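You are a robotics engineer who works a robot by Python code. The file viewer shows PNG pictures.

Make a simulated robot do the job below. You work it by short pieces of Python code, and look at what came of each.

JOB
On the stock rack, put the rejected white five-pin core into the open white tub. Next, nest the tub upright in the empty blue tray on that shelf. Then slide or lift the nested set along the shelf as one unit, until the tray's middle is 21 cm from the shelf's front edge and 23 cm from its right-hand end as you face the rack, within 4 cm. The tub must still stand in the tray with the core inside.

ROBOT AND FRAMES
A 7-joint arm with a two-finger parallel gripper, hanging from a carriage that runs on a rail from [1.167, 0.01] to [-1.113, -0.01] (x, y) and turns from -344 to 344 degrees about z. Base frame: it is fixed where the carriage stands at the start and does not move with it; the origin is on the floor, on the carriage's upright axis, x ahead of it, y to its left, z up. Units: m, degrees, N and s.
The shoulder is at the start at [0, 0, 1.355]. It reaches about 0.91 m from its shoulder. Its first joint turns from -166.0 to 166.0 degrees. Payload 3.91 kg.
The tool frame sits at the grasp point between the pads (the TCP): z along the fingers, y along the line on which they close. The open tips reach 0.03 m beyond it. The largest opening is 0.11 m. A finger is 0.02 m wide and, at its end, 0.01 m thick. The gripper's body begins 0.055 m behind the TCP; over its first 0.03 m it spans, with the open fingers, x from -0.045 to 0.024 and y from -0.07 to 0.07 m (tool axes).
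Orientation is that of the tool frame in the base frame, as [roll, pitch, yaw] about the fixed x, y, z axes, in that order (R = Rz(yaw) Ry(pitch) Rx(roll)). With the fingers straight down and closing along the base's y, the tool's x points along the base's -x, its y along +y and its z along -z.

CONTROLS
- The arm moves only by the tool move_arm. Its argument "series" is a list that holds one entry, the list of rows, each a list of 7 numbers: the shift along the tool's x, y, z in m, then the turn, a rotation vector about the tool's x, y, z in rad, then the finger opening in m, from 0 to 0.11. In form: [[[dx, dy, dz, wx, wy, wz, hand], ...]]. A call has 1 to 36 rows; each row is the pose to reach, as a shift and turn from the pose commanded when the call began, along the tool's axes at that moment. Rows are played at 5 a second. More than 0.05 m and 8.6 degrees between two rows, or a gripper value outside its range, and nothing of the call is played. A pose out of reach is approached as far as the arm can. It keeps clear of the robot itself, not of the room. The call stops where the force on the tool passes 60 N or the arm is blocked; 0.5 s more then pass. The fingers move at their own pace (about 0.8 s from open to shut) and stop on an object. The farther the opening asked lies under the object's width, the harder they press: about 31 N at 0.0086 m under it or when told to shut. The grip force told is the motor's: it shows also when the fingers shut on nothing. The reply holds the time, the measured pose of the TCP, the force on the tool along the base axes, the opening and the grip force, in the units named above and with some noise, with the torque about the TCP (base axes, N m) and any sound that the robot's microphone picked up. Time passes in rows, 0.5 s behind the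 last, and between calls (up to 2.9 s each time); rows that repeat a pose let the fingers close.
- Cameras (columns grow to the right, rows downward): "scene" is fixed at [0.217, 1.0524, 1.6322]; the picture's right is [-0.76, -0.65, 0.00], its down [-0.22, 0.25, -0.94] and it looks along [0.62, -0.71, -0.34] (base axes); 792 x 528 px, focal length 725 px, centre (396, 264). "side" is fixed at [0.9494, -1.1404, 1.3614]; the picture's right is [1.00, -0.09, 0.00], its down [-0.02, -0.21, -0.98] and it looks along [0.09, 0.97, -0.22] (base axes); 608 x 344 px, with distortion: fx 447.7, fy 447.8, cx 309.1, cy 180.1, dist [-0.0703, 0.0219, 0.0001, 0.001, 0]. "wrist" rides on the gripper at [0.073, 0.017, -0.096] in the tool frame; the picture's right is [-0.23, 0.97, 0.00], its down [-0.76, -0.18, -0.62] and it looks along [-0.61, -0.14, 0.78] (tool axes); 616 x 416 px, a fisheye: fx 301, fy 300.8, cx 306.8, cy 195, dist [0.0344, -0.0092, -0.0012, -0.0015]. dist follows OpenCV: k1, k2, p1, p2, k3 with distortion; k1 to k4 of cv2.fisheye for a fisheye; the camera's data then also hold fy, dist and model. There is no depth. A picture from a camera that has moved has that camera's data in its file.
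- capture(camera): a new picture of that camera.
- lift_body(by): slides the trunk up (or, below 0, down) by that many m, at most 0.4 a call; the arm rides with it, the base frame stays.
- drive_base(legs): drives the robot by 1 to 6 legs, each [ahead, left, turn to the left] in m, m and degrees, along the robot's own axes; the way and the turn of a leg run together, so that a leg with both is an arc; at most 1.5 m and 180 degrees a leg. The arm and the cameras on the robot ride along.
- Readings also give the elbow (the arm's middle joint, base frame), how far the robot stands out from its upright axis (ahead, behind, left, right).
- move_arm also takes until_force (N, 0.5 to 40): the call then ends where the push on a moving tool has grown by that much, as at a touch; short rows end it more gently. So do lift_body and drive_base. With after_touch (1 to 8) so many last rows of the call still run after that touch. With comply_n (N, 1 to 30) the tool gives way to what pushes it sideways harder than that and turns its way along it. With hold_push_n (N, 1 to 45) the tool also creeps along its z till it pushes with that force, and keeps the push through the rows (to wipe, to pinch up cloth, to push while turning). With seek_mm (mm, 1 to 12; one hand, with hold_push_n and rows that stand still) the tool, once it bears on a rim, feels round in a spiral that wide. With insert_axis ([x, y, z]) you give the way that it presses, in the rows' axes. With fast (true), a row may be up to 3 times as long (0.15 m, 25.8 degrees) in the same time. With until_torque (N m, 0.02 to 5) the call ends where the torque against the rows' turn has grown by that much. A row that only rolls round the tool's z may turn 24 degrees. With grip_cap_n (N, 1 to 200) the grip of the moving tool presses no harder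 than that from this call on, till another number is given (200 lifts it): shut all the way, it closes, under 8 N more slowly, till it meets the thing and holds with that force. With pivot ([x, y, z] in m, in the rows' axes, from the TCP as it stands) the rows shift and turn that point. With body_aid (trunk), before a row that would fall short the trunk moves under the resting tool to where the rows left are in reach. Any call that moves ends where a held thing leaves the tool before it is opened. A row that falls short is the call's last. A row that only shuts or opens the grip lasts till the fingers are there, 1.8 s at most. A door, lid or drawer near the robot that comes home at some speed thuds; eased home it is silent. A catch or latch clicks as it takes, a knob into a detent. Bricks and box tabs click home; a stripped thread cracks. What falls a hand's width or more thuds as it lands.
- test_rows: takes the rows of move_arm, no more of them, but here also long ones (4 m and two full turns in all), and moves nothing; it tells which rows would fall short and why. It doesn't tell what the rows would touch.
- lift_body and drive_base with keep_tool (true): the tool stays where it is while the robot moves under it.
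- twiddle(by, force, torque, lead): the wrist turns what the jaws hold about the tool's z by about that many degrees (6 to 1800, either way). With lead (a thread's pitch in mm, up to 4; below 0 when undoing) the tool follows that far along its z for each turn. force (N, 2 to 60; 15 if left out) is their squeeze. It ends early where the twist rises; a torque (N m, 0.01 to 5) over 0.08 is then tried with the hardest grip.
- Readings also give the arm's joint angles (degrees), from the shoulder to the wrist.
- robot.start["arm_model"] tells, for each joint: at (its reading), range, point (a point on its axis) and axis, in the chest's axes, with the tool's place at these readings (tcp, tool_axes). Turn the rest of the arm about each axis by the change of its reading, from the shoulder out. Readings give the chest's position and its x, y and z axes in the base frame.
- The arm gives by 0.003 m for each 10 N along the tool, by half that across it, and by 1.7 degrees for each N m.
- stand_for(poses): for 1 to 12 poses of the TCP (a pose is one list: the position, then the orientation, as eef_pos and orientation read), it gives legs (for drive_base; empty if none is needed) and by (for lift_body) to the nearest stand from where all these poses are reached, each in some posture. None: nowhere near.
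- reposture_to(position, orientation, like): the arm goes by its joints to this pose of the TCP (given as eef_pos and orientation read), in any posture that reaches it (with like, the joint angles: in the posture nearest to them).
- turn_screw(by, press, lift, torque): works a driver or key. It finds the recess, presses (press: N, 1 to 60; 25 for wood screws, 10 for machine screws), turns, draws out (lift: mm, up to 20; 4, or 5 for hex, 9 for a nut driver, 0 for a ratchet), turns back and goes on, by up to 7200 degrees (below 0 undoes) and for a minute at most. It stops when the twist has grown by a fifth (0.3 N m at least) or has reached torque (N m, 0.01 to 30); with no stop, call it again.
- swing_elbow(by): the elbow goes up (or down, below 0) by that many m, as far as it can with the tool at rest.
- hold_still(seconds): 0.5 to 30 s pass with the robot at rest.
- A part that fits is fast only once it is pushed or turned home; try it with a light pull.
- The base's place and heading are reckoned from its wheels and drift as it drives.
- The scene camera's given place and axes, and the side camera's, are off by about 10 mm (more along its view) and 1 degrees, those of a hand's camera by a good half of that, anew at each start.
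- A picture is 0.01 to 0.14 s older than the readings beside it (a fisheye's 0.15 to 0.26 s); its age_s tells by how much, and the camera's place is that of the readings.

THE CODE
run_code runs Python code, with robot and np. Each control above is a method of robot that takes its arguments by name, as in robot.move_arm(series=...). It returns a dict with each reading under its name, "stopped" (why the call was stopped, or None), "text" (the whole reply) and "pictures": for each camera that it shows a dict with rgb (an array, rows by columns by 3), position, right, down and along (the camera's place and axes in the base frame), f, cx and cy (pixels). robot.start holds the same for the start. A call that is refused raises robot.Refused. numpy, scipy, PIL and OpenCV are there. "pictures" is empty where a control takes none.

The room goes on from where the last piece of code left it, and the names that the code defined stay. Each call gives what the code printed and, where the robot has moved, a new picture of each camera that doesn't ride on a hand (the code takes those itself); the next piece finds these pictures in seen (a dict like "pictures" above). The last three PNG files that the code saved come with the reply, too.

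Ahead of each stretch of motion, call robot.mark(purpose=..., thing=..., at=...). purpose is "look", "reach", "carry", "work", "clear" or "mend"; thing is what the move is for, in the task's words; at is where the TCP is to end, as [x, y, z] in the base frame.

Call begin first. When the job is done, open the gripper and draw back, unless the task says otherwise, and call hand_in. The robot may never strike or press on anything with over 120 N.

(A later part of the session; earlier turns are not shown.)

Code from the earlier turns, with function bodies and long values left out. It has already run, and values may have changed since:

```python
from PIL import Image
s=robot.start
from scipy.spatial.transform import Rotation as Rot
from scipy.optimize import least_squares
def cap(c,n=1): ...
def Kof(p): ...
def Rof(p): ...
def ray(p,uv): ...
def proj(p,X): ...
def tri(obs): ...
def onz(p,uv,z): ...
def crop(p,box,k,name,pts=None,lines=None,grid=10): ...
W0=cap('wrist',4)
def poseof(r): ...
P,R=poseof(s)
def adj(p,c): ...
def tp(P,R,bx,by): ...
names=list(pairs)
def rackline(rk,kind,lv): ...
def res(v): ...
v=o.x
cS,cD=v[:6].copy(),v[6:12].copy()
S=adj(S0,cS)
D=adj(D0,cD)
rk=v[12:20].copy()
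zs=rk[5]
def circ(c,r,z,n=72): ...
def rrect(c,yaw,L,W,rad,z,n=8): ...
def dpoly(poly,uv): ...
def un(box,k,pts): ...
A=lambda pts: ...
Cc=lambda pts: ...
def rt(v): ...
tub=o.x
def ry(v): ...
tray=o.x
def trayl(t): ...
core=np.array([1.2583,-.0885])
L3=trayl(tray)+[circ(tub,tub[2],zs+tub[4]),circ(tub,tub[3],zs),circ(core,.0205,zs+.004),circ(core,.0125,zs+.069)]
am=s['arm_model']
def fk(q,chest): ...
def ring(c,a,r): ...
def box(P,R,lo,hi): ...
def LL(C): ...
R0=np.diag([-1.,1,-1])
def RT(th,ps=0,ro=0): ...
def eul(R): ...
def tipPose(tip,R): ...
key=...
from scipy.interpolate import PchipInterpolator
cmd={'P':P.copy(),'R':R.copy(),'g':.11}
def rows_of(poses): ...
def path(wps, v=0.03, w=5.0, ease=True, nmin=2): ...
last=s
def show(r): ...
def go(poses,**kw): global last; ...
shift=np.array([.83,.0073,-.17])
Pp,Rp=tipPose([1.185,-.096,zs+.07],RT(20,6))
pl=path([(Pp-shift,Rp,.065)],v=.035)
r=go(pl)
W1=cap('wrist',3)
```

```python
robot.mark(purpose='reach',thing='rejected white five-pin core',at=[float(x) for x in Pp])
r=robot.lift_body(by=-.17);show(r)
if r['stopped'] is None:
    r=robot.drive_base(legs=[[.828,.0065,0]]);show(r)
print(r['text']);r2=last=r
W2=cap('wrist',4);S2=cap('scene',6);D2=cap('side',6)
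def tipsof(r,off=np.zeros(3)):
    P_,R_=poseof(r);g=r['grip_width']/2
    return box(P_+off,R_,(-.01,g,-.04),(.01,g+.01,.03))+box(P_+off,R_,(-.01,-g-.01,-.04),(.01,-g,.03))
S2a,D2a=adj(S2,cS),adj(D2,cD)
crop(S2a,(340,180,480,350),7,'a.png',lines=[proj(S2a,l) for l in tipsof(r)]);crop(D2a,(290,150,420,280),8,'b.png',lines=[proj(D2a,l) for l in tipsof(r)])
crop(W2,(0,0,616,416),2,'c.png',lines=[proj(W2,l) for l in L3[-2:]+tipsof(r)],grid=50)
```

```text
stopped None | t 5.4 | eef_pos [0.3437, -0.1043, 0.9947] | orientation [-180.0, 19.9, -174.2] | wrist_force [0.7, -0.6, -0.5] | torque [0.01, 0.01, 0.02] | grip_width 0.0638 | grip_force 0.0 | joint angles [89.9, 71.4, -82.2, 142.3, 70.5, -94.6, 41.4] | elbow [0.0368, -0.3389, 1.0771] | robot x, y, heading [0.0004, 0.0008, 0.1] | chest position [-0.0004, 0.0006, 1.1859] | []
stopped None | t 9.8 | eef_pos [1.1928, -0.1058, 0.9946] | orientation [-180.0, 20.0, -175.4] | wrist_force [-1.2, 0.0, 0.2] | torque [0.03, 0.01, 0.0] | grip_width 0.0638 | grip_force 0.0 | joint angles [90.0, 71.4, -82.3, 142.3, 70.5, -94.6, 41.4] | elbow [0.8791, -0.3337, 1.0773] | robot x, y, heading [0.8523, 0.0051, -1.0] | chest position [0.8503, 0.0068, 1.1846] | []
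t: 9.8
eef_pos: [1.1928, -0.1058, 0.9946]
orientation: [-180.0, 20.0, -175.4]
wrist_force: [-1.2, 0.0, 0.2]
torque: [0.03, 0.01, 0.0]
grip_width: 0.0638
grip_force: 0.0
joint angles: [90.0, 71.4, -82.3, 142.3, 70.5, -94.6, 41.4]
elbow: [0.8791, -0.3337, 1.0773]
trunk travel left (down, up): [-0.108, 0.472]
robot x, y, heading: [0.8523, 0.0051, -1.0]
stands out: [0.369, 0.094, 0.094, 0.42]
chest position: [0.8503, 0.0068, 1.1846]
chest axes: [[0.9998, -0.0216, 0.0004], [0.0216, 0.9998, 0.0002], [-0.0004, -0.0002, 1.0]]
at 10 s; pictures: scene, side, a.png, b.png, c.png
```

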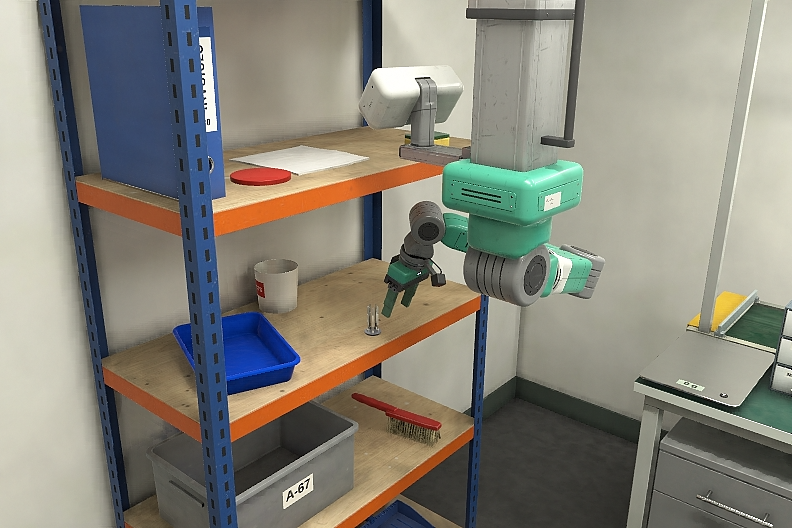

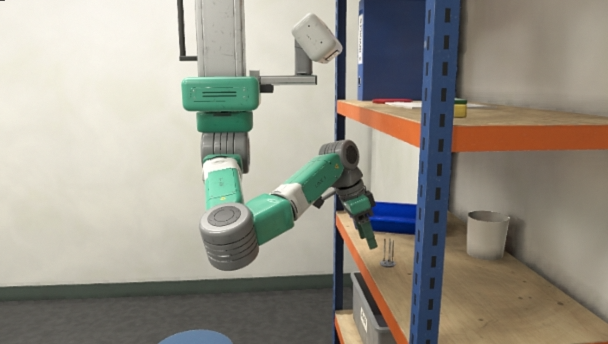

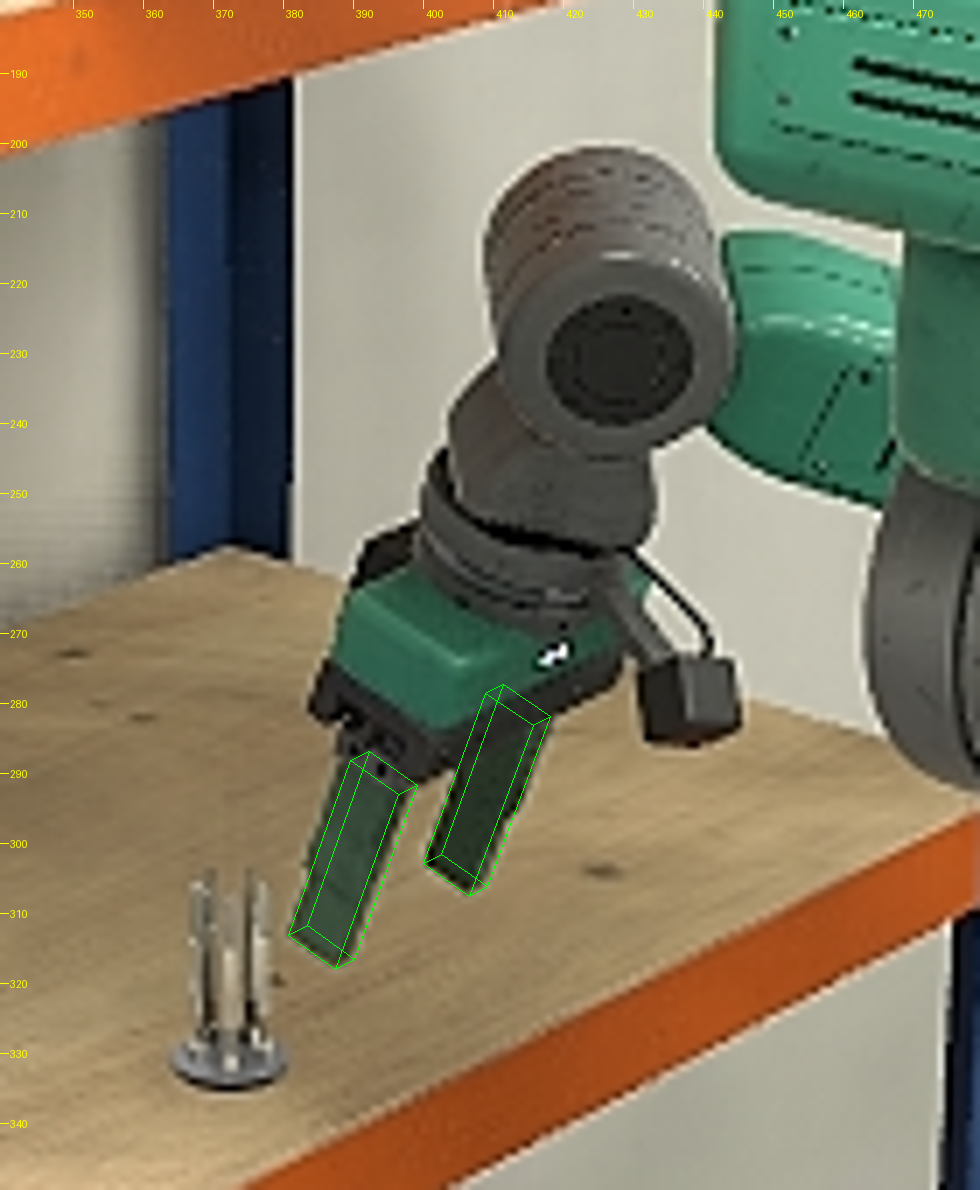

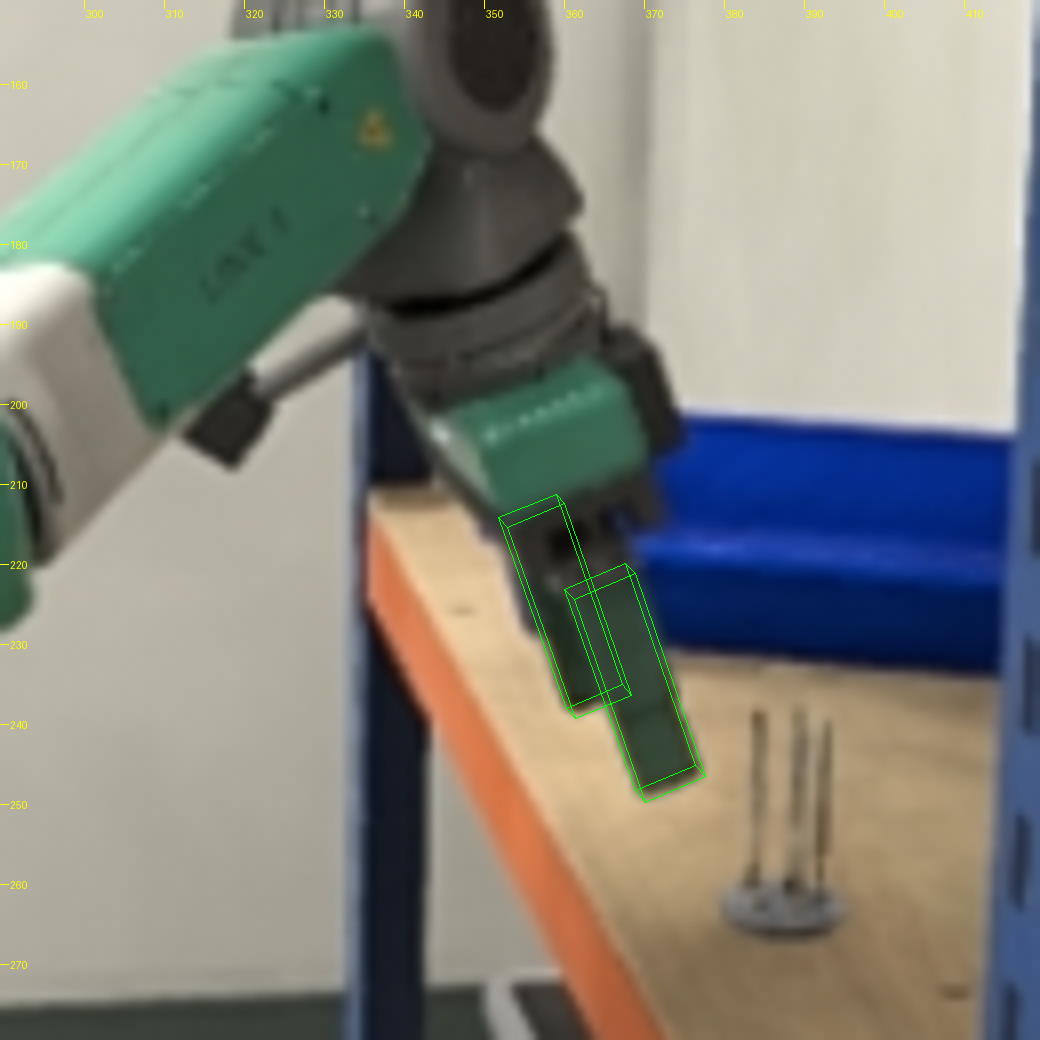

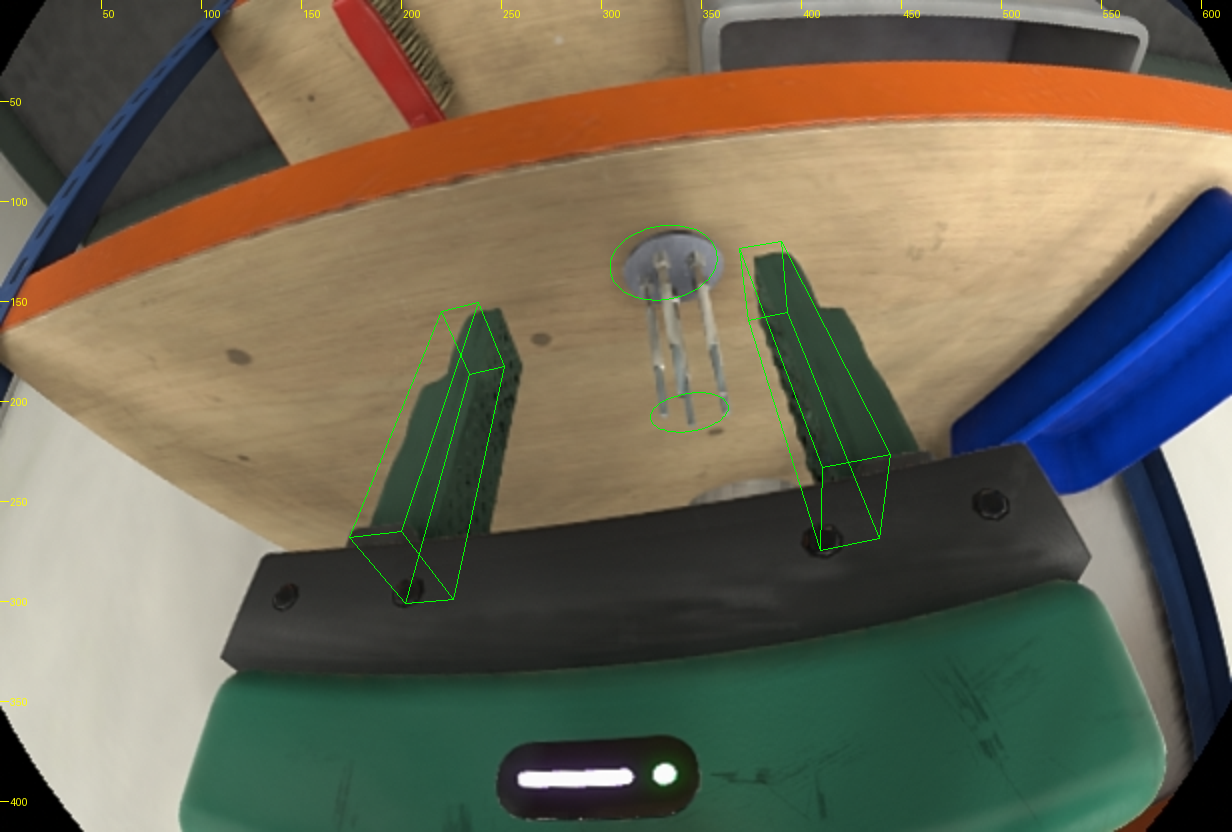

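```python
cmd['P'],cmd['R']=poseof(r2)
def boxpts(lo,hi,st=.004):
    ax=[np.linspace(a,b,max(2,int(np.ceil((b-a)/st))+1)) for a,b in zip(lo,hi)]
    G=np.stack(np.meshgrid(*ax,indexing='ij'),-1).reshape(-1,3)
    m=(np.isclose(G,lo)|np.isclose(G,hi)).any(1);return G[m]
BODY=np.r_[boxpts((-.024,-.056,-.1),(.024,.056,-.055)),boxpts((-.045,-.03,-.1),(-.024,.03,-.058)),boxpts((-.036,-.036,-.17),(.036,.036,-.1),.008)]
sph=np.random.default_rng(0).normal(size=(300,3));sph/=np.linalg.norm(sph,axis=1)[:,None]
CAM=sph*.022+[.082,.019,-.108];WR=sph*.048+[0,0,-.205]
def FING(g,sg):
    h=g/2;f=np.r_[boxpts((-.01,h,.005),(.01,h+.01,.03),.003),boxpts((-.011,h,-.04),(.011,h+.014,.005),.003),boxpts((-.012,h,-.056),(.012,h+.016,-.04))];return f*[1,sg,1]
def sd_tub(X,t,z0=None):
    z0=zs if z0 is None else z0
    q=np.c_[np.hypot(X[:,0]-t[0],X[:,1]-t[1]),X[:,2]-z0];a=np.array([t[3]-.001,0]);b=np.array([t[2]-.001,t[4]-.001])
    u=np.clip((q-a)@(b-a)/((b-a)@(b-a)),0,1);return np.linalg.norm(q-a-u[:,None]*(b-a),axis=1)-.001
def sd_tray(X,t):
    x,y,ps,L,W,h,ins,rad=t;c,s_=np.cos(ps),np.sin(ps);d=X[:,:2]-[x,y];l=np.abs(np.c_[d@[c,s_],d@[-s_,c]])-[L/2-rad,W/2-rad]
    e=np.linalg.norm(np.maximum(l,0),axis=1)+np.minimum(l.max(1),0)-rad;q=np.c_[e,X[:,2]-zs];out=[]
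    for a,b in[((-ins,0),(-.009,h)),((-.009,h),(0,h))]:
        a=np.array(a);b=np.array(b);u=np.clip((q-a)@(b-a)/((b-a)@(b-a)),0,1);out.append(np.linalg.norm(q-a-u[:,None]*(b-a),axis=1)-.002)
    return np.minimum(*out)
def sd_up(X):
    a=rk[0]-X[:,0];b=1.256-X[:,2];return np.where((a<0)&(b<0),np.maximum(a,b),np.hypot(np.maximum(a,0),np.maximum(b,0)))
def sd_sh(X):
    a=rk[0]-X[:,0];b=X[:,2]-zs;return np.where((a<0)&(b<0),np.maximum(a,b),np.hypot(np.maximum(a,0),np.maximum(b,0)))
def clear(poses,held=None,tubz=None,skip=(),tubs=None,trays=None):
    for i,(P_,R_,g) in enumerate(poses):
        parts={'body':BODY,'cam':CAM,'wr':WR,'f+':FING(g,1),'f-':FING(g,-1)}
        if held is not None: parts['held']=held
        tb=tub if tubs is None else tubs[i];tr=tray if trays is None else trays[i]
        env={'tub':lambda X:sd_tub(X,tb,tubz),'tray':lambda X:sd_tray(X,tr),'up':sd_up,'shelf':sd_sh,'wall':lambda X:1.615-X[:,0]}
        o=[]
        for e,f in env.items():
            if e in skip: continue
            d={k:f(v@R_.T+P_).min() for k,v in parts.items()};k=min(d,key=d.get);o.append(f'{e}:{k} {d[k]*1000:.0f}')
        print(i,P_.round(3),round(np.degrees(np.arccos(-R_[2,2]))),'reach %.3f'%np.linalg.norm(P_-.205*R_[:,2]-last['chest position']),' '.join(o))
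Pg,Rg=tipPose([1.2612,-.0888,zs+.037],RT(15,6))
Pm_,Rm_=tipPose([1.232,-.0925,zs+.05],RT(17,5.5))
pl=path([(Pm_,Rm_,.06),(Pg,Rg,.052)],v=.015);clear(pl);print(robot.test_rows(series=[rows_of(pl)])['text'])
corepts=np.r_[circ(core,.0205,zs,30),circ(core,.0205,zs+.004,30),circ(core,.014,zs+.069,20)]
heldc=(corepts-Pg)@Rg
sv=dict(cmd);cmd.update(P=Pg,R=Rg,g=.026)
def TP(tip,th,ps,g,ro=0): return (*tipPose(tip,RT(th,ps,ro)),g)
wp1=lambda g:[TP([1.268,-.088,zs+.06],18,6,g),TP([1.35,-.075,1.025],42,4,g),TP([1.44,-.058,1.066],60,2,g),TP([1.512,-.047,1.067],60,0,g)]
p1=path(wp1(.026),v=.025,w=5);clear(p1,heldc)
cmd.update(P=p1[-1][0],R=p1[-1][1])
wp2=lambda g:[TP([1.526,-.047,1.04],54,0,g),TP([1.536,-.047,1.0],41,0,g),TP([1.545,-.047,.968],25,0,g),TP([1.549,-.047,zs+.05],15,0,g)]
p2=path(wp2(.026),v=.015,w=4.5);clear(p2,heldc);clear([TP([1.549,-.047,zs+.039],15,0,.045)],heldc)
cmd.update(sv)
print(robot.test_rows(series=[rows_of(pl[-1:]+p1+p2)])['text'])
```

```text
0 [ 1.197 -0.104  0.992] 20 reach 0.301 tub:f+ 280 tray:f+ 215 up:wr 51 shelf:f- 63 wall:body 393
1 [ 1.204 -0.1    0.987] 19 reach 0.309 tub:body 271 tray:f+ 209 up:wr 48 shelf:f+ 58 wall:body 384
2 [ 1.215 -0.095  0.981] 18 reach 0.322 tub:body 257 tray:f+ 201 up:wr 44 shelf:f+ 51 wall:body 372
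3 [ 1.227 -0.093  0.975] 17 reach 0.336 tub:body 243 tray:f+ 195 up:wr 44 shelf:f+ 45 wall:body 358
4 [ 1.24  -0.091  0.969] 16 reach 0.350 tub:body 229 tray:f+ 190 up:wr 43 shelf:f- 40 wall:body 345
5 [ 1.249 -0.09   0.966] 15 reach 0.360 tub:body 218 tray:f+ 187 up:wr 45 shelf:f- 36 wall:body 335
6 [ 1.253 -0.09   0.964] 15 reach 0.366 tub:body 213 tray:f+ 186 up:wr 46 shelf:f+ 34 wall:body 330
every row is in reach
0 [ 1.255 -0.089  0.973] 16 reach 0.364 tub:body 214 tray:body 192 up:wr 38 shelf:held 9 wall:body 330
1 [ 1.259 -0.089  0.988] 18 reach 0.360 tub:held 210 tray:f+ 195 up:wr 26 shelf:held 23 wall:held 327
2 [ 1.269 -0.088  1.003] 22 reach 0.356 tub:held 195 tray:f+ 192 up:wr 16 shelf:held 37 wall:held 313
3 [ 1.281 -0.085  1.016] 27 reach 0.353 tub:held 177 tray:held 183 up:wr 13 shelf:held 50 wall:held 296
4 [ 1.296 -0.083  1.027] 32 reach 0.352 tub:held 156 tray:held 174 up:wr 10 shelf:held 61 wall:held 276
5 [ 1.312 -0.08   1.037] 37 reach 0.353 tub:held 134 tray:held 166 up:wr 9 shelf:held 72 wall:held 255
6 [ 1.329 -0.077  1.047] 42 reach 0.355 tub:held 111 tray:held 158 up:wr 10 shelf:held 83 wall:held 233
7 [ 1.348 -0.073  1.058] 47 reach 0.359 tub:held 88 tray:held 152 up:wr 12 shelf:held 96 wall:held 210
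8 [ 1.369 -0.068  1.069] 53 reach 0.365 tub:held 68 tray:held 147 up:wr 17 shelf:held 109 wall:held 185
9 [ 1.392 -0.063  1.077] 58 reach 0.376 tub:held 54 tray:held 145 up:wr 22 shelf:held 121 wall:held 159
10 [ 1.415 -0.059  1.081] 60 reach 0.394 tub:held 42 tray:held 143 up:wr 25 shelf:held 125 wall:held 135
11 [ 1.438 -0.055  1.082] 60 reach 0.415 tub:held 25 tray:held 143 up:wr 24 shelf:held 126 wall:held 113
12 [ 1.461 -0.051  1.082] 60 reach 0.437 tub:held 19 tray:held 145 up:wr 24 shelf:held 126 wall:held 89
13 [ 1.478 -0.048  1.082] 60 reach 0.453 tub:held 28 tray:held 149 up:wr 24 shelf:held 126 wall:held 73
14 [ 1.486 -0.047  1.082] 60 reach 0.461 tub:held 34 tray:held 151 up:wr 24 shelf:held 126 wall:held 64
0 [ 1.489 -0.047  1.078] 59 reach 0.466 tub:held 33 tray:held 150 up:wr 25 shelf:held 122 wall:held 62
1 [ 1.495 -0.047  1.069] 57 reach 0.475 tub:held 33 tray:held 147 up:wr 28 shelf:held 112 wall:held 57
2 [ 1.502 -0.047  1.057] 54 reach 0.489 tub:held 32 tray:body 141 up:wr 30 shelf:held 98 wall:held 52
3 [ 1.507 -0.047  1.045] 50 reach 0.503 tub:f- 24 tray:body 133 up:wr 31 shelf:held 84 wall:held 49
4 [ 1.512 -0.047  1.033] 45 reach 0.518 tub:f- 17 tray:body 127 up:wr 32 shelf:held 70 wall:held 48
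5 [ 1.516 -0.047  1.023] 41 reach 0.534 tub:f- 11 tray:body 122 up:wr 32 shelf:held 59 wall:held 47
6 [ 1.521 -0.047  1.014] 37 reach 0.551 tub:f- 10 tray:body 119 up:wr 30 shelf:held 49 wall:held 46
7 [ 1.525 -0.047  1.007] 32 reach 0.568 tub:f- 10 tray:body 117 up:wr 28 shelf:held 42 wall:held 46
8 [ 1.529 -0.047  1.   ] 28 reach 0.585 tub:f- 11 tray:body 116 up:wr 27 shelf:held 35 wall:held 46
9 [ 1.533 -0.047  0.993] 24 reach 0.603 tub:f- 12 tray:body 114 up:wr 27 shelf:held 28 wall:held 46
10 [ 1.537 -0.047  0.985] 20 reach 0.621 tub:f- 14 tray:body 113 up:wr 29 shelf:held 20 wall:held 47
11 [ 1.54  -0.047  0.98 ] 17 reach 0.634 tub:f- 15 tray:body 112 up:wr 32 shelf:held 15 wall:held 48
12 [ 1.541 -0.047  0.977] 15 reach 0.640 tub:f- 15 tray:body 111 up:wr 33 shelf:held 13 wall:body 45
0 [ 1.541 -0.047  0.966] 15 reach 0.640 tub:f- 5 tray:body 104 up:wr 44 shelf:held 2 wall:body 45
every row is in reach
at 10 s; pictures: scene, side
```

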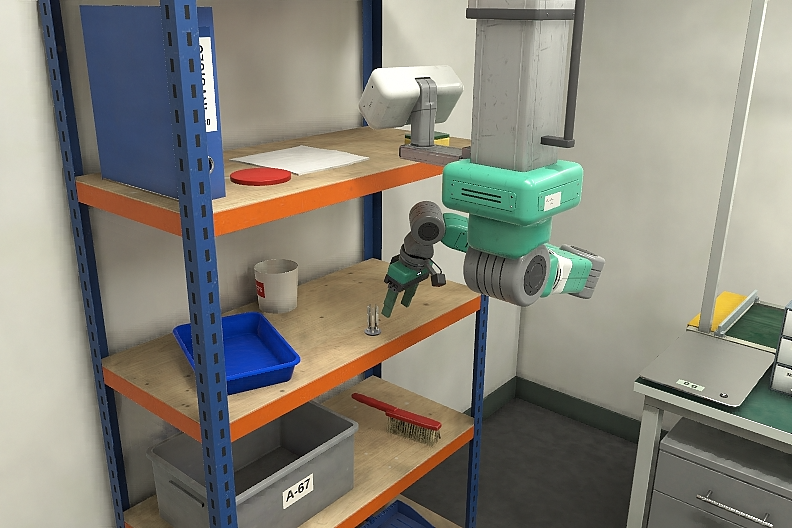

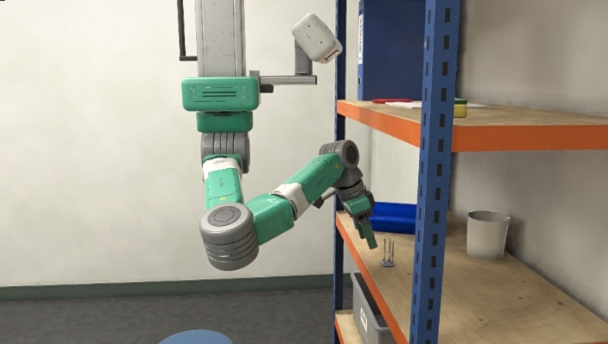

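```python
robot.mark(purpose='reach',thing='rejected white five-pin core',at=[float(x) for x in Pg])
r=r3=go(pl)
def look(r,extra=(),half=(70,60),n=4):
    global Wn,Sn,Dn
    Wn=cap('wrist',3);Sn=adj(cap('scene',n),cS);Dn=adj(cap('side',n),cD)
    for C,nm in((Sn,'a.png'),(Dn,'b.png')):
        u=proj(C,r['eef_pos']).round().astype(int)
        crop(C,(int(u[0]-half[0]),int(u[1]-half[1]),int(u[0]+half[0]),int(u[1]+half[1])),max(2,500//half[0]),nm,lines=[proj(C,l) for l in list(extra)])
    crop(Wn,(0,0,616,416),2,'c.png',grid=50)
look(r,tipsof(r));W3,S3,D3=Wn,Sn,Dn
```

```text
stopped None | t 11.7 | eef_pos [1.2534, -0.089, 0.9646] | orientation [-179.9, 15.2, -174.2] | wrist_force [0.2, 0.1, -0.2] | torque [-0.01, 0.01, 0.03] | grip_width 0.0533 | grip_force 0.0 | joint angles [77.9, 71.3, -84.7, 129.6, 68.4, -94.4, 40.5] | elbow [0.9486, -0.317, 1.0754] | robot x, y, heading [0.8518, 0.0051, -1.0] | chest position [0.8503, 0.0075, 1.1857] | [("joints allow a turn about the tool's z of", [140.0, -220.0])]
err mm [-0.1  0.6  0.7] deg [-0.08 -0.21 -0.23]
at 12 s; pictures: scene, side, a.png, b.png, c.png
```

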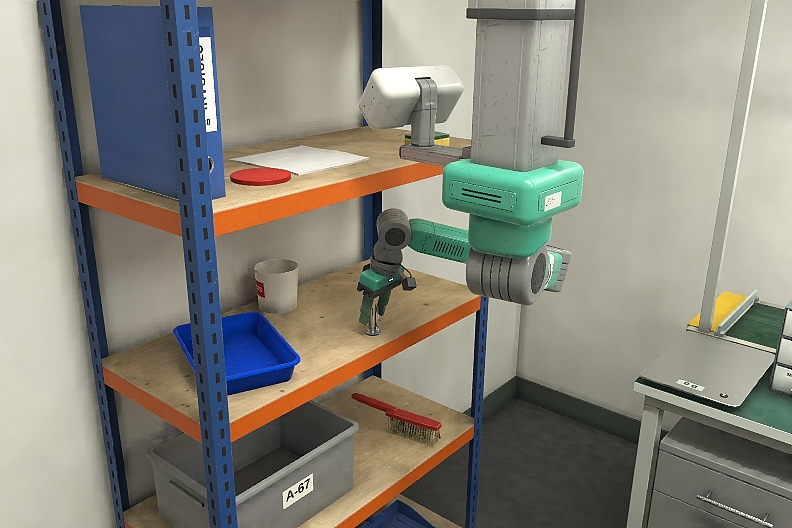

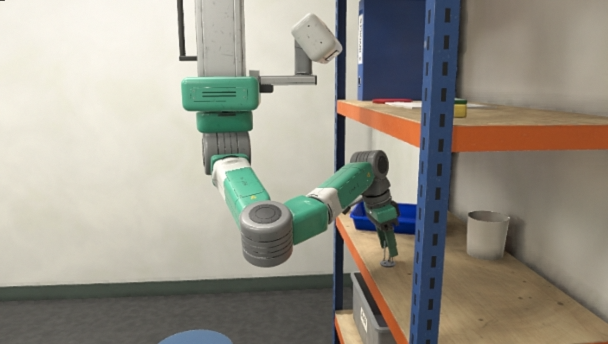

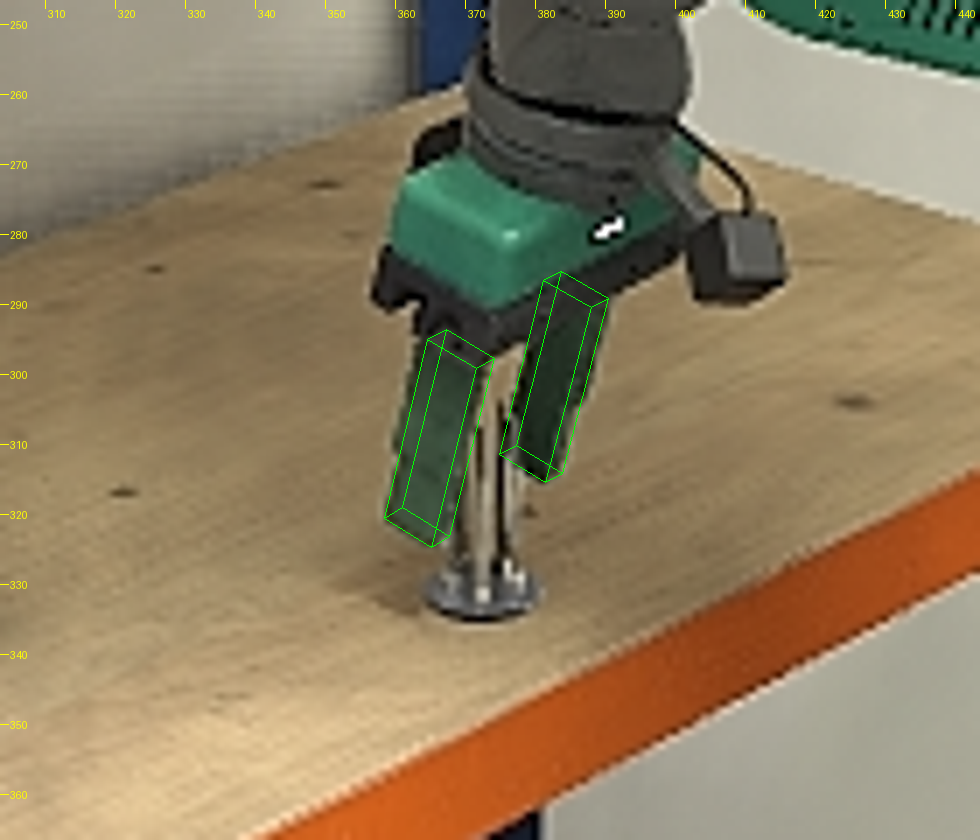

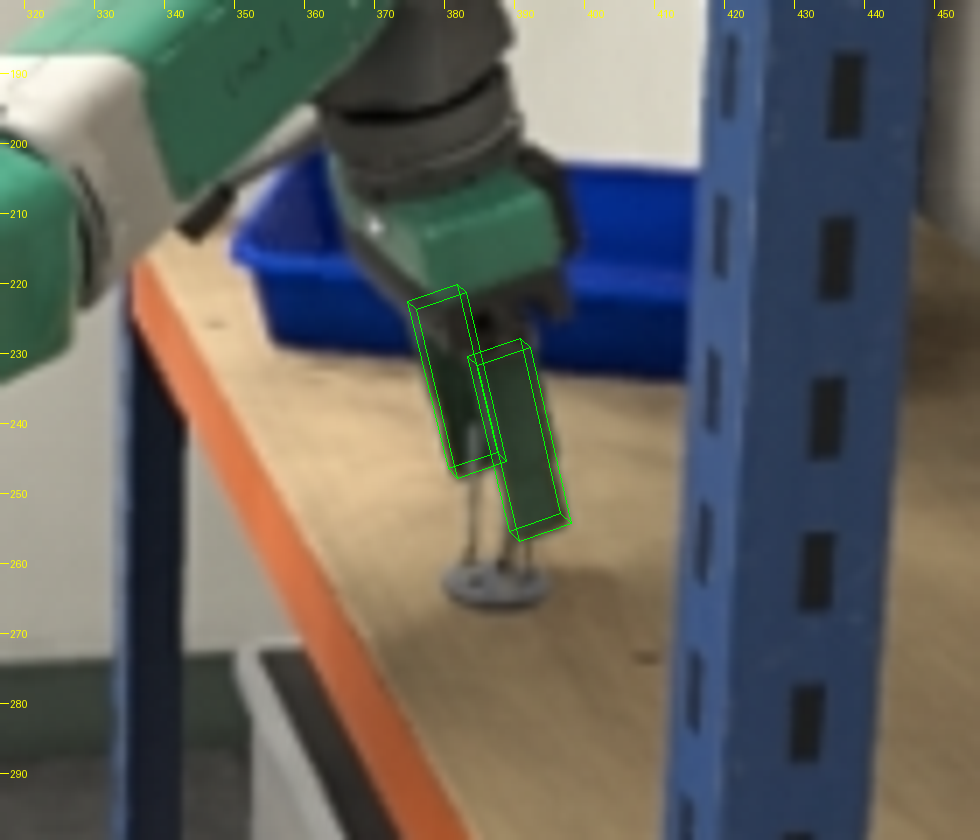

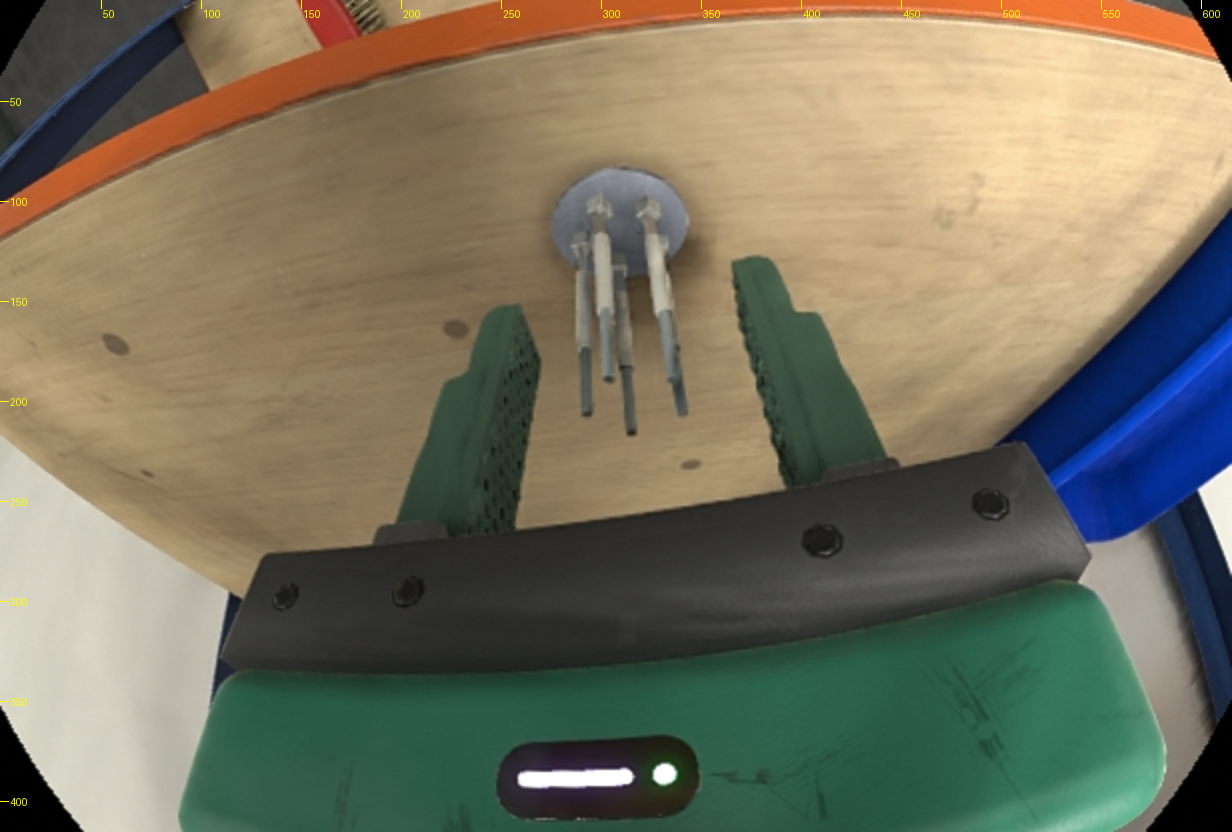

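```python
r=go([(Pg,Rg,0.0)],grip_cap_n=12)
Wn=cap('wrist',2);crop(Wn,(150,30,470,290),3,'c.png',grid=50)
wp1=lambda g:[TP([1.272,-.087,zs+.056],19,6,g),TP([1.35,-.075,1.012],44,4,g),TP([1.44,-.058,1.065],60,2,g),TP([1.512,-.047,1.067],60,0,g)]
p1=path(wp1(0),v=.025,w=5);clear([(a,b,.024) for a,b,g in p1],heldc)
```

```text
stopped None | t 13.5 | eef_pos [1.2533, -0.089, 0.9645] | orientation [-179.9, 15.2, -174.0] | wrist_force [0.0, 0.0, -0.5] | torque [0.01, 0.01, -0.02] | grip_width 0.0237 | grip_force 11.7 | joint angles [77.9, 71.3, -84.8, 129.6, 68.4, -94.3, 40.2] | elbow [0.9486, -0.317, 1.0754] | robot x, y, heading [0.8518, 0.0051, -1.0] | chest position [0.8502, 0.0075, 1.1856] | [('mean force', [0.05, -0.07, 0.0]), ("joints allow a turn about the tool's z of", [140.0, -220.0])]
err mm [-0.2  0.6  0.6] deg [-0.08 -0.21 -0.03]
0 [ 1.257 -0.089  0.972] 17 reach 0.364 tub:body 213 tray:body 191 up:wr 39 shelf:held 8 wall:body 329
1 [ 1.265 -0.088  0.985] 20 reach 0.360 tub:held 203 tray:f+ 192 up:wr 30 shelf:held 20 wall:held 319
2 [ 1.276 -0.086  0.998] 25 reach 0.355 tub:held 185 tray:held 187 up:wr 26 shelf:held 32 wall:held 303
3 [ 1.288 -0.084  1.007] 30 reach 0.351 tub:held 167 tray:held 178 up:wr 27 shelf:held 42 wall:held 286
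4 [ 1.3   -0.082  1.016] 35 reach 0.348 tub:held 149 tray:held 169 up:wr 27 shelf:held 51 wall:held 268
5 [ 1.314 -0.079  1.024] 40 reach 0.348 tub:held 130 tray:held 162 up:wr 28 shelf:held 60 wall:held 250
6 [ 1.33  -0.076  1.034] 44 reach 0.350 tub:held 110 tray:held 154 up:wr 28 shelf:held 71 wall:held 231
7 [ 1.348 -0.073  1.047] 49 reach 0.355 tub:held 87 tray:held 148 up:wr 27 shelf:held 85 wall:held 210
8 [ 1.368 -0.068  1.062] 54 reach 0.362 tub:held 66 tray:held 144 up:wr 27 shelf:held 103 wall:held 185
9 [ 1.391 -0.064  1.074] 58 reach 0.375 tub:held 53 tray:held 143 up:wr 26 shelf:held 117 wall:held 161
10 [ 1.413 -0.059  1.08 ] 60 reach 0.392 tub:held 43 tray:held 143 up:wr 26 shelf:held 124 wall:held 137
11 [ 1.436 -0.055  1.081] 60 reach 0.414 tub:held 26 tray:held 143 up:wr 25 shelf:held 125 wall:held 114
12 [ 1.46  -0.051  1.082] 60 reach 0.437 tub:held 19 tray:held 145 up:wr 24 shelf:held 126 wall:held 90
13 [ 1.477 -0.048  1.082] 60 reach 0.453 tub:held 28 tray:held 149 up:wr 24 shelf:held 126 wall:held 73
14 [ 1.486 -0.047  1.082] 60 reach 0.462 tub:held 34 tray:held 151 up:wr 24 shelf:held 126 wall:held 64
at 14 s; pictures: scene, side, c.png
```

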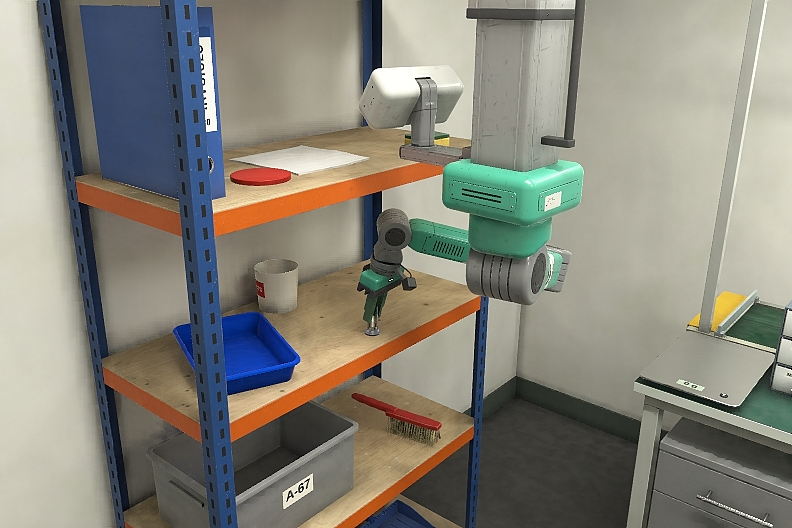

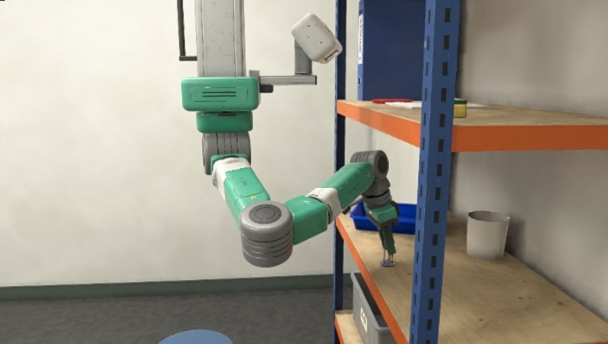

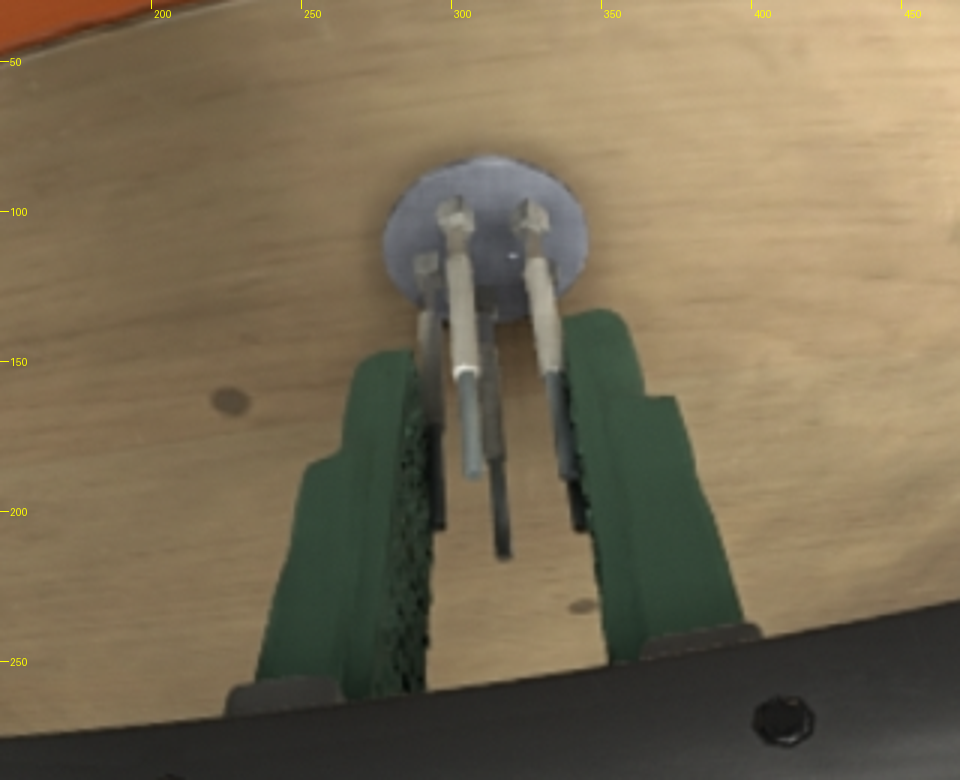

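```python
robot.mark(purpose='carry',thing='rejected white five-pin core',at=[1.541,-.047,.967])
r=r4=go(p1)
P_,R_=poseof(r)
look(r,tipsof(r)+[heldc[:30]@R_.T+P_,L3[2]]);W4,S4,D4=Wn,Sn,Dn
crop(Wn,(0,0,616,416),2,'c.png',grid=50,lines=[proj(Wn,l) for l in L3[2:4]])
```

```text
stopped None | t 16.9 | eef_pos [1.4849, -0.0463, 1.0815] | orientation [179.4, 59.9, 179.7] | wrist_force [-0.7, -1.0, -0.9] | torque [-0.03, -0.03, -0.01] | grip_width 0.0236 | grip_force 11.7 | joint angles [56.8, 69.5, -74.4, 110.4, 32.5, -67.8, 47.2] | elbow [1.056, -0.2601, 1.0683] | robot x, y, heading [0.8518, 0.0051, -1.0] | chest position [0.8502, 0.0074, 1.1854] | [("joints allow a turn about the tool's z of", [270.0, -130.0])]
err mm [-1.1  0.7 -0.5] deg [0.3  0.1  0.22]
at 17 s; pictures: scene, side, a.png, b.png, c.png
```

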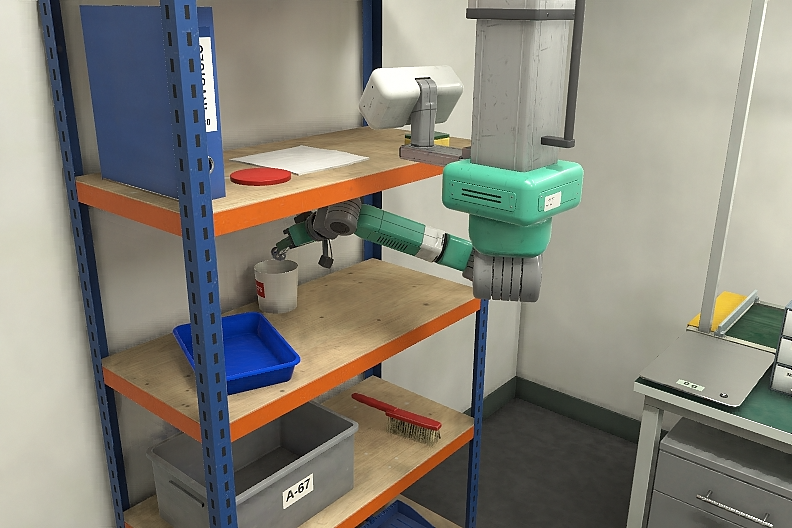

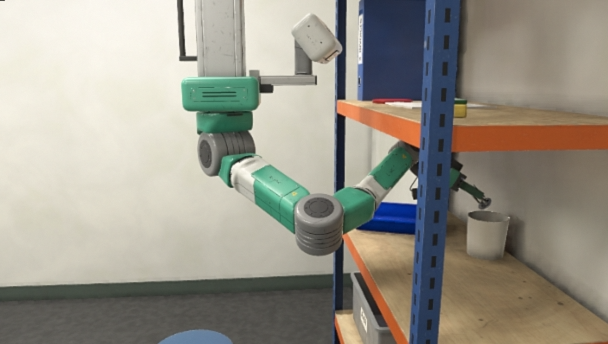

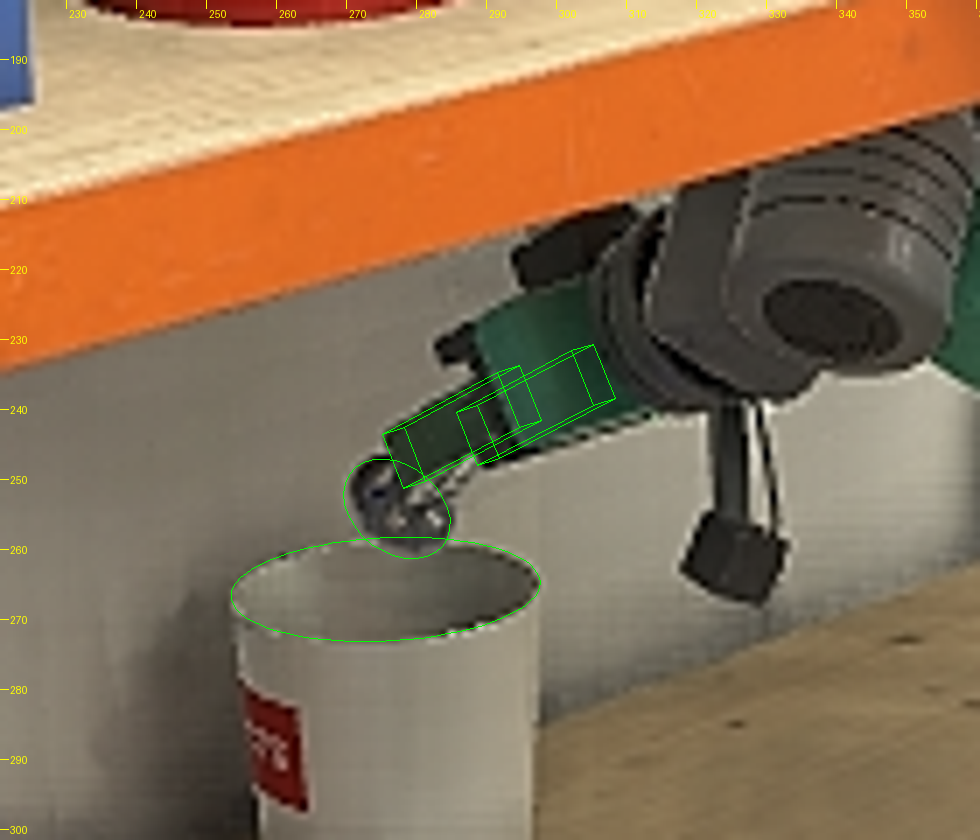

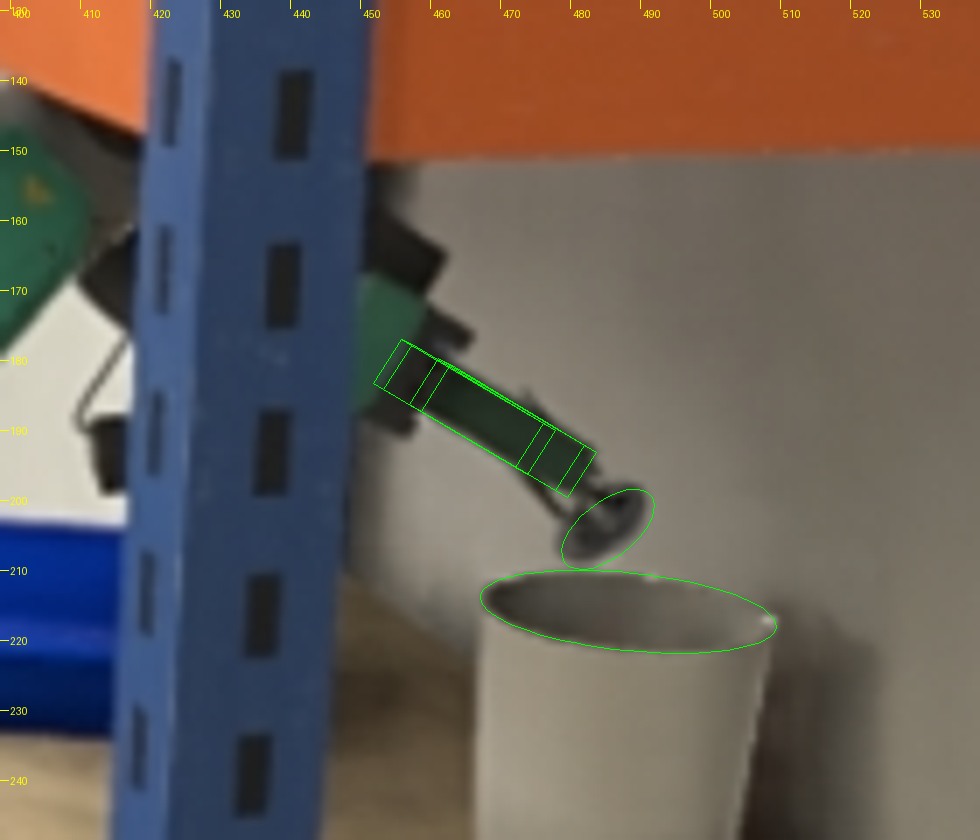

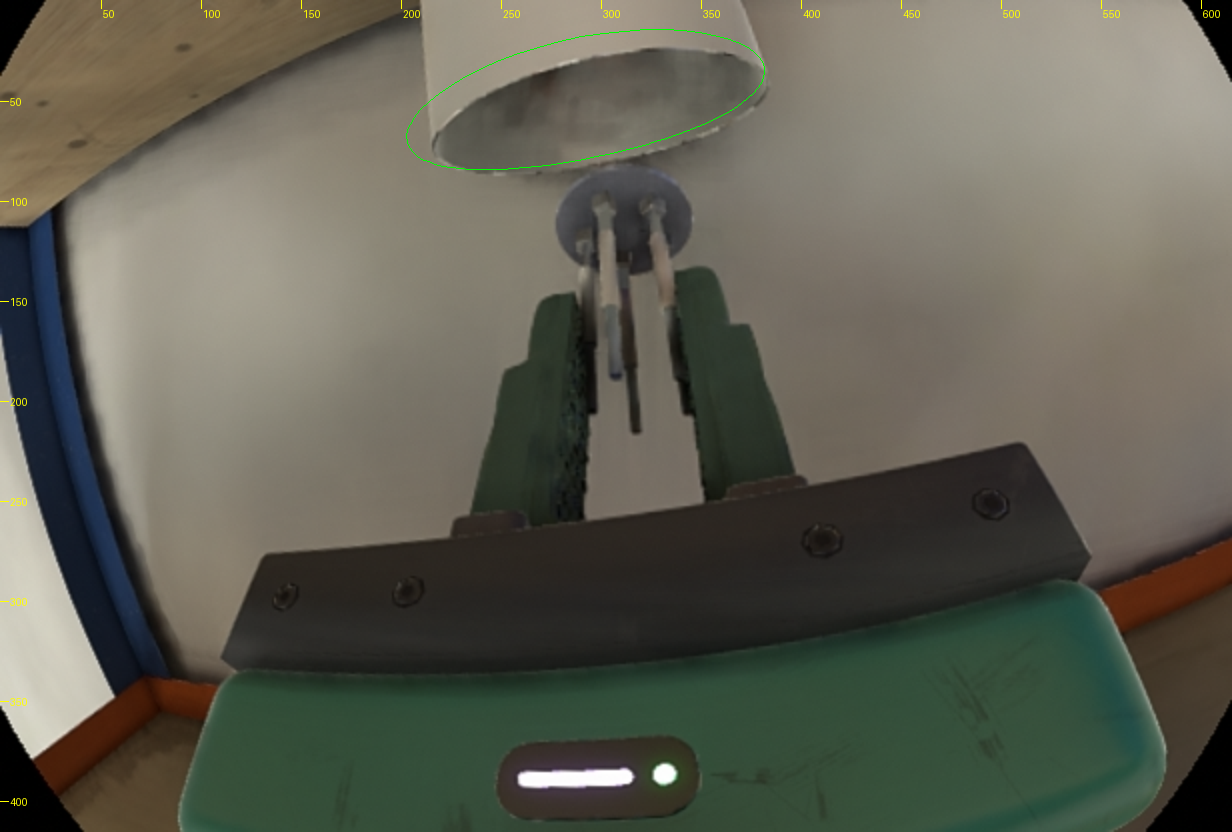

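```python
def adjw(p,c):
    Rc=Rof(p).T;return adj(p,np.r_[Rc@c[:3],Rc@c[3:6]])
XK=dict(zip(names,v[20:].reshape(-1,3)))
h=lambda a,b:np.array([a,b])/2-.5
def ft(r,x,sg): P_,R_=poseof(r);return P_+R_@[x,sg*r['grip_width']/2,.03]
wobs=[(W2,ft(r2,.01,1),h(755,257),1.5),(W2,ft(r2,.01,-1),h(500,308),1.5),(W2,ft(r2,-.01,-1),h(522,368),1.5),
(W3,ft(r3,.01,1),h(732,261),1.5),(W3,ft(r3,.01,-1),h(520,305),1.5),(W3,ft(r3,-.01,-1),h(541,362),1.5),
(W0,ft(s,.01,1),(422,121),2),(W0,ft(s,.01,-1),(210,164),2),(W4,ft(r4,.01,1),h(675,270),1.5),(W4,ft(r4,.01,-1),h(575,292),1.5),
(W2,XK['k6'],h(541,340),2),(W2,XK['k5'],h(243,458),1.5),(W3,XK['k6'],h(456,328),2.5),(W3,XK['k5'],h(147,473),1.5),(W4,XK['k3'],h(183,47),2),(W4,XK['k2'],h(77,143),2),
(W2,XK['corebase'],h(673,266),2),(W3,XK['corebase'],h(621,223),2.5)]
o=least_squares(lambda c:np.concatenate([(proj(adjw(p,c),X)-uv)/w for p,X,uv,w in wobs]+[c[:3]/.007,c[3:]/.01]),np.zeros(6),x_scale=.01);cW=o.x;print(cW.round(4),o.fun.round(1))
W4a=adjw(W4,cW);W3a=adjw(W3,cW);W2a=adjw(W2,cW)
crop(W4a,(190,0,410,150),6,'a.png',lines=[proj(W4a,L3[2])])
fe=lambda:np.array([rackline(rk,'front','z1')[0]+t*rackline(rk,'front','z1')[1] for t in np.linspace(-.447,.447,40)])
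crop(W2a,(0,0,616,416),2,'b.png',lines=[proj(W2a,l) for l in L3+[fe()]],grid=50)
wp2=lambda g:[TP([1.528,-.047,1.04],54,0,g),TP([1.54,-.047,1.001],41,0,g),TP([1.548,-.047,.968],25,0,g),TP([1.551,-.047,zs+.048],15,0,g)]
p2=path(wp2(0),v=.015,w=4.5);clear([(a,b,.024) for a,b,g in p2],heldc);print(robot.test_rows(series=[rows_of(p2)])['text'])
```

```text
[-0.0026 -0.0007 -0.0059 -0.0031 -0.0129 -0.0052] [-0.4 -0.3  0.5 -0.5  1.3  0.1 -0.9 -0.2 -1.1 -0.5 -0.2  1.4 -1.1  0.6
 -0.6  0.1  0.3  0.1  1.9 -0.9 -0.1 -0.5  0.3  0.3 -1.1 -0.1 -0.2  0.4
 -0.6 -0.7 -0.4 -0.3  1.2  1.  -0.2  0.5 -0.4 -0.1 -0.8 -0.3 -1.3 -0.5]
0 [ 1.489 -0.047  1.078] 59 reach 0.466 tub:held 34 tray:held 150 up:wr 25 shelf:held 122 wall:held 62
1 [ 1.496 -0.047  1.07 ] 57 reach 0.476 tub:held 34 tray:held 147 up:wr 28 shelf:held 112 wall:held 56
2 [ 1.503 -0.047  1.058] 54 reach 0.490 tub:held 31 tray:body 141 up:wr 30 shelf:held 99 wall:held 50
3 [ 1.51  -0.047  1.046] 50 reach 0.505 tub:f- 27 tray:body 134 up:wr 31 shelf:held 85 wall:held 46
4 [ 1.515 -0.047  1.034] 46 reach 0.521 tub:f- 20 tray:body 128 up:wr 31 shelf:held 72 wall:held 44
5 [ 1.52  -0.047  1.024] 41 reach 0.538 tub:f- 15 tray:body 123 up:wr 31 shelf:held 60 wall:held 43
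6 [ 1.525 -0.047  1.016] 37 reach 0.554 tub:f- 13 tray:body 120 up:wr 30 shelf:held 51 wall:held 42
7 [ 1.529 -0.047  1.008] 33 reach 0.571 tub:f- 13 tray:body 119 up:wr 28 shelf:held 43 wall:held 42
8 [ 1.533 -0.047  1.001] 28 reach 0.588 tub:f- 14 tray:body 117 up:wr 27 shelf:held 35 wall:held 43
9 [ 1.536 -0.047  0.993] 24 reach 0.606 tub:f- 15 tray:body 115 up:wr 28 shelf:held 27 wall:held 44
10 [ 1.54  -0.047  0.984] 20 reach 0.623 tub:f- 16 tray:body 113 up:wr 30 shelf:held 19 wall:held 45
11 [ 1.542 -0.047  0.978] 17 reach 0.636 tub:f- 16 tray:body 111 up:wr 33 shelf:held 14 wall:held 46
12 [ 1.543 -0.047  0.975] 15 reach 0.642 tub:body 16 tray:body 111 up:wr 35 shelf:held 11 wall:body 43
every row is in reach
at 17 s; pictures: scene, side, a.png, b.png
```

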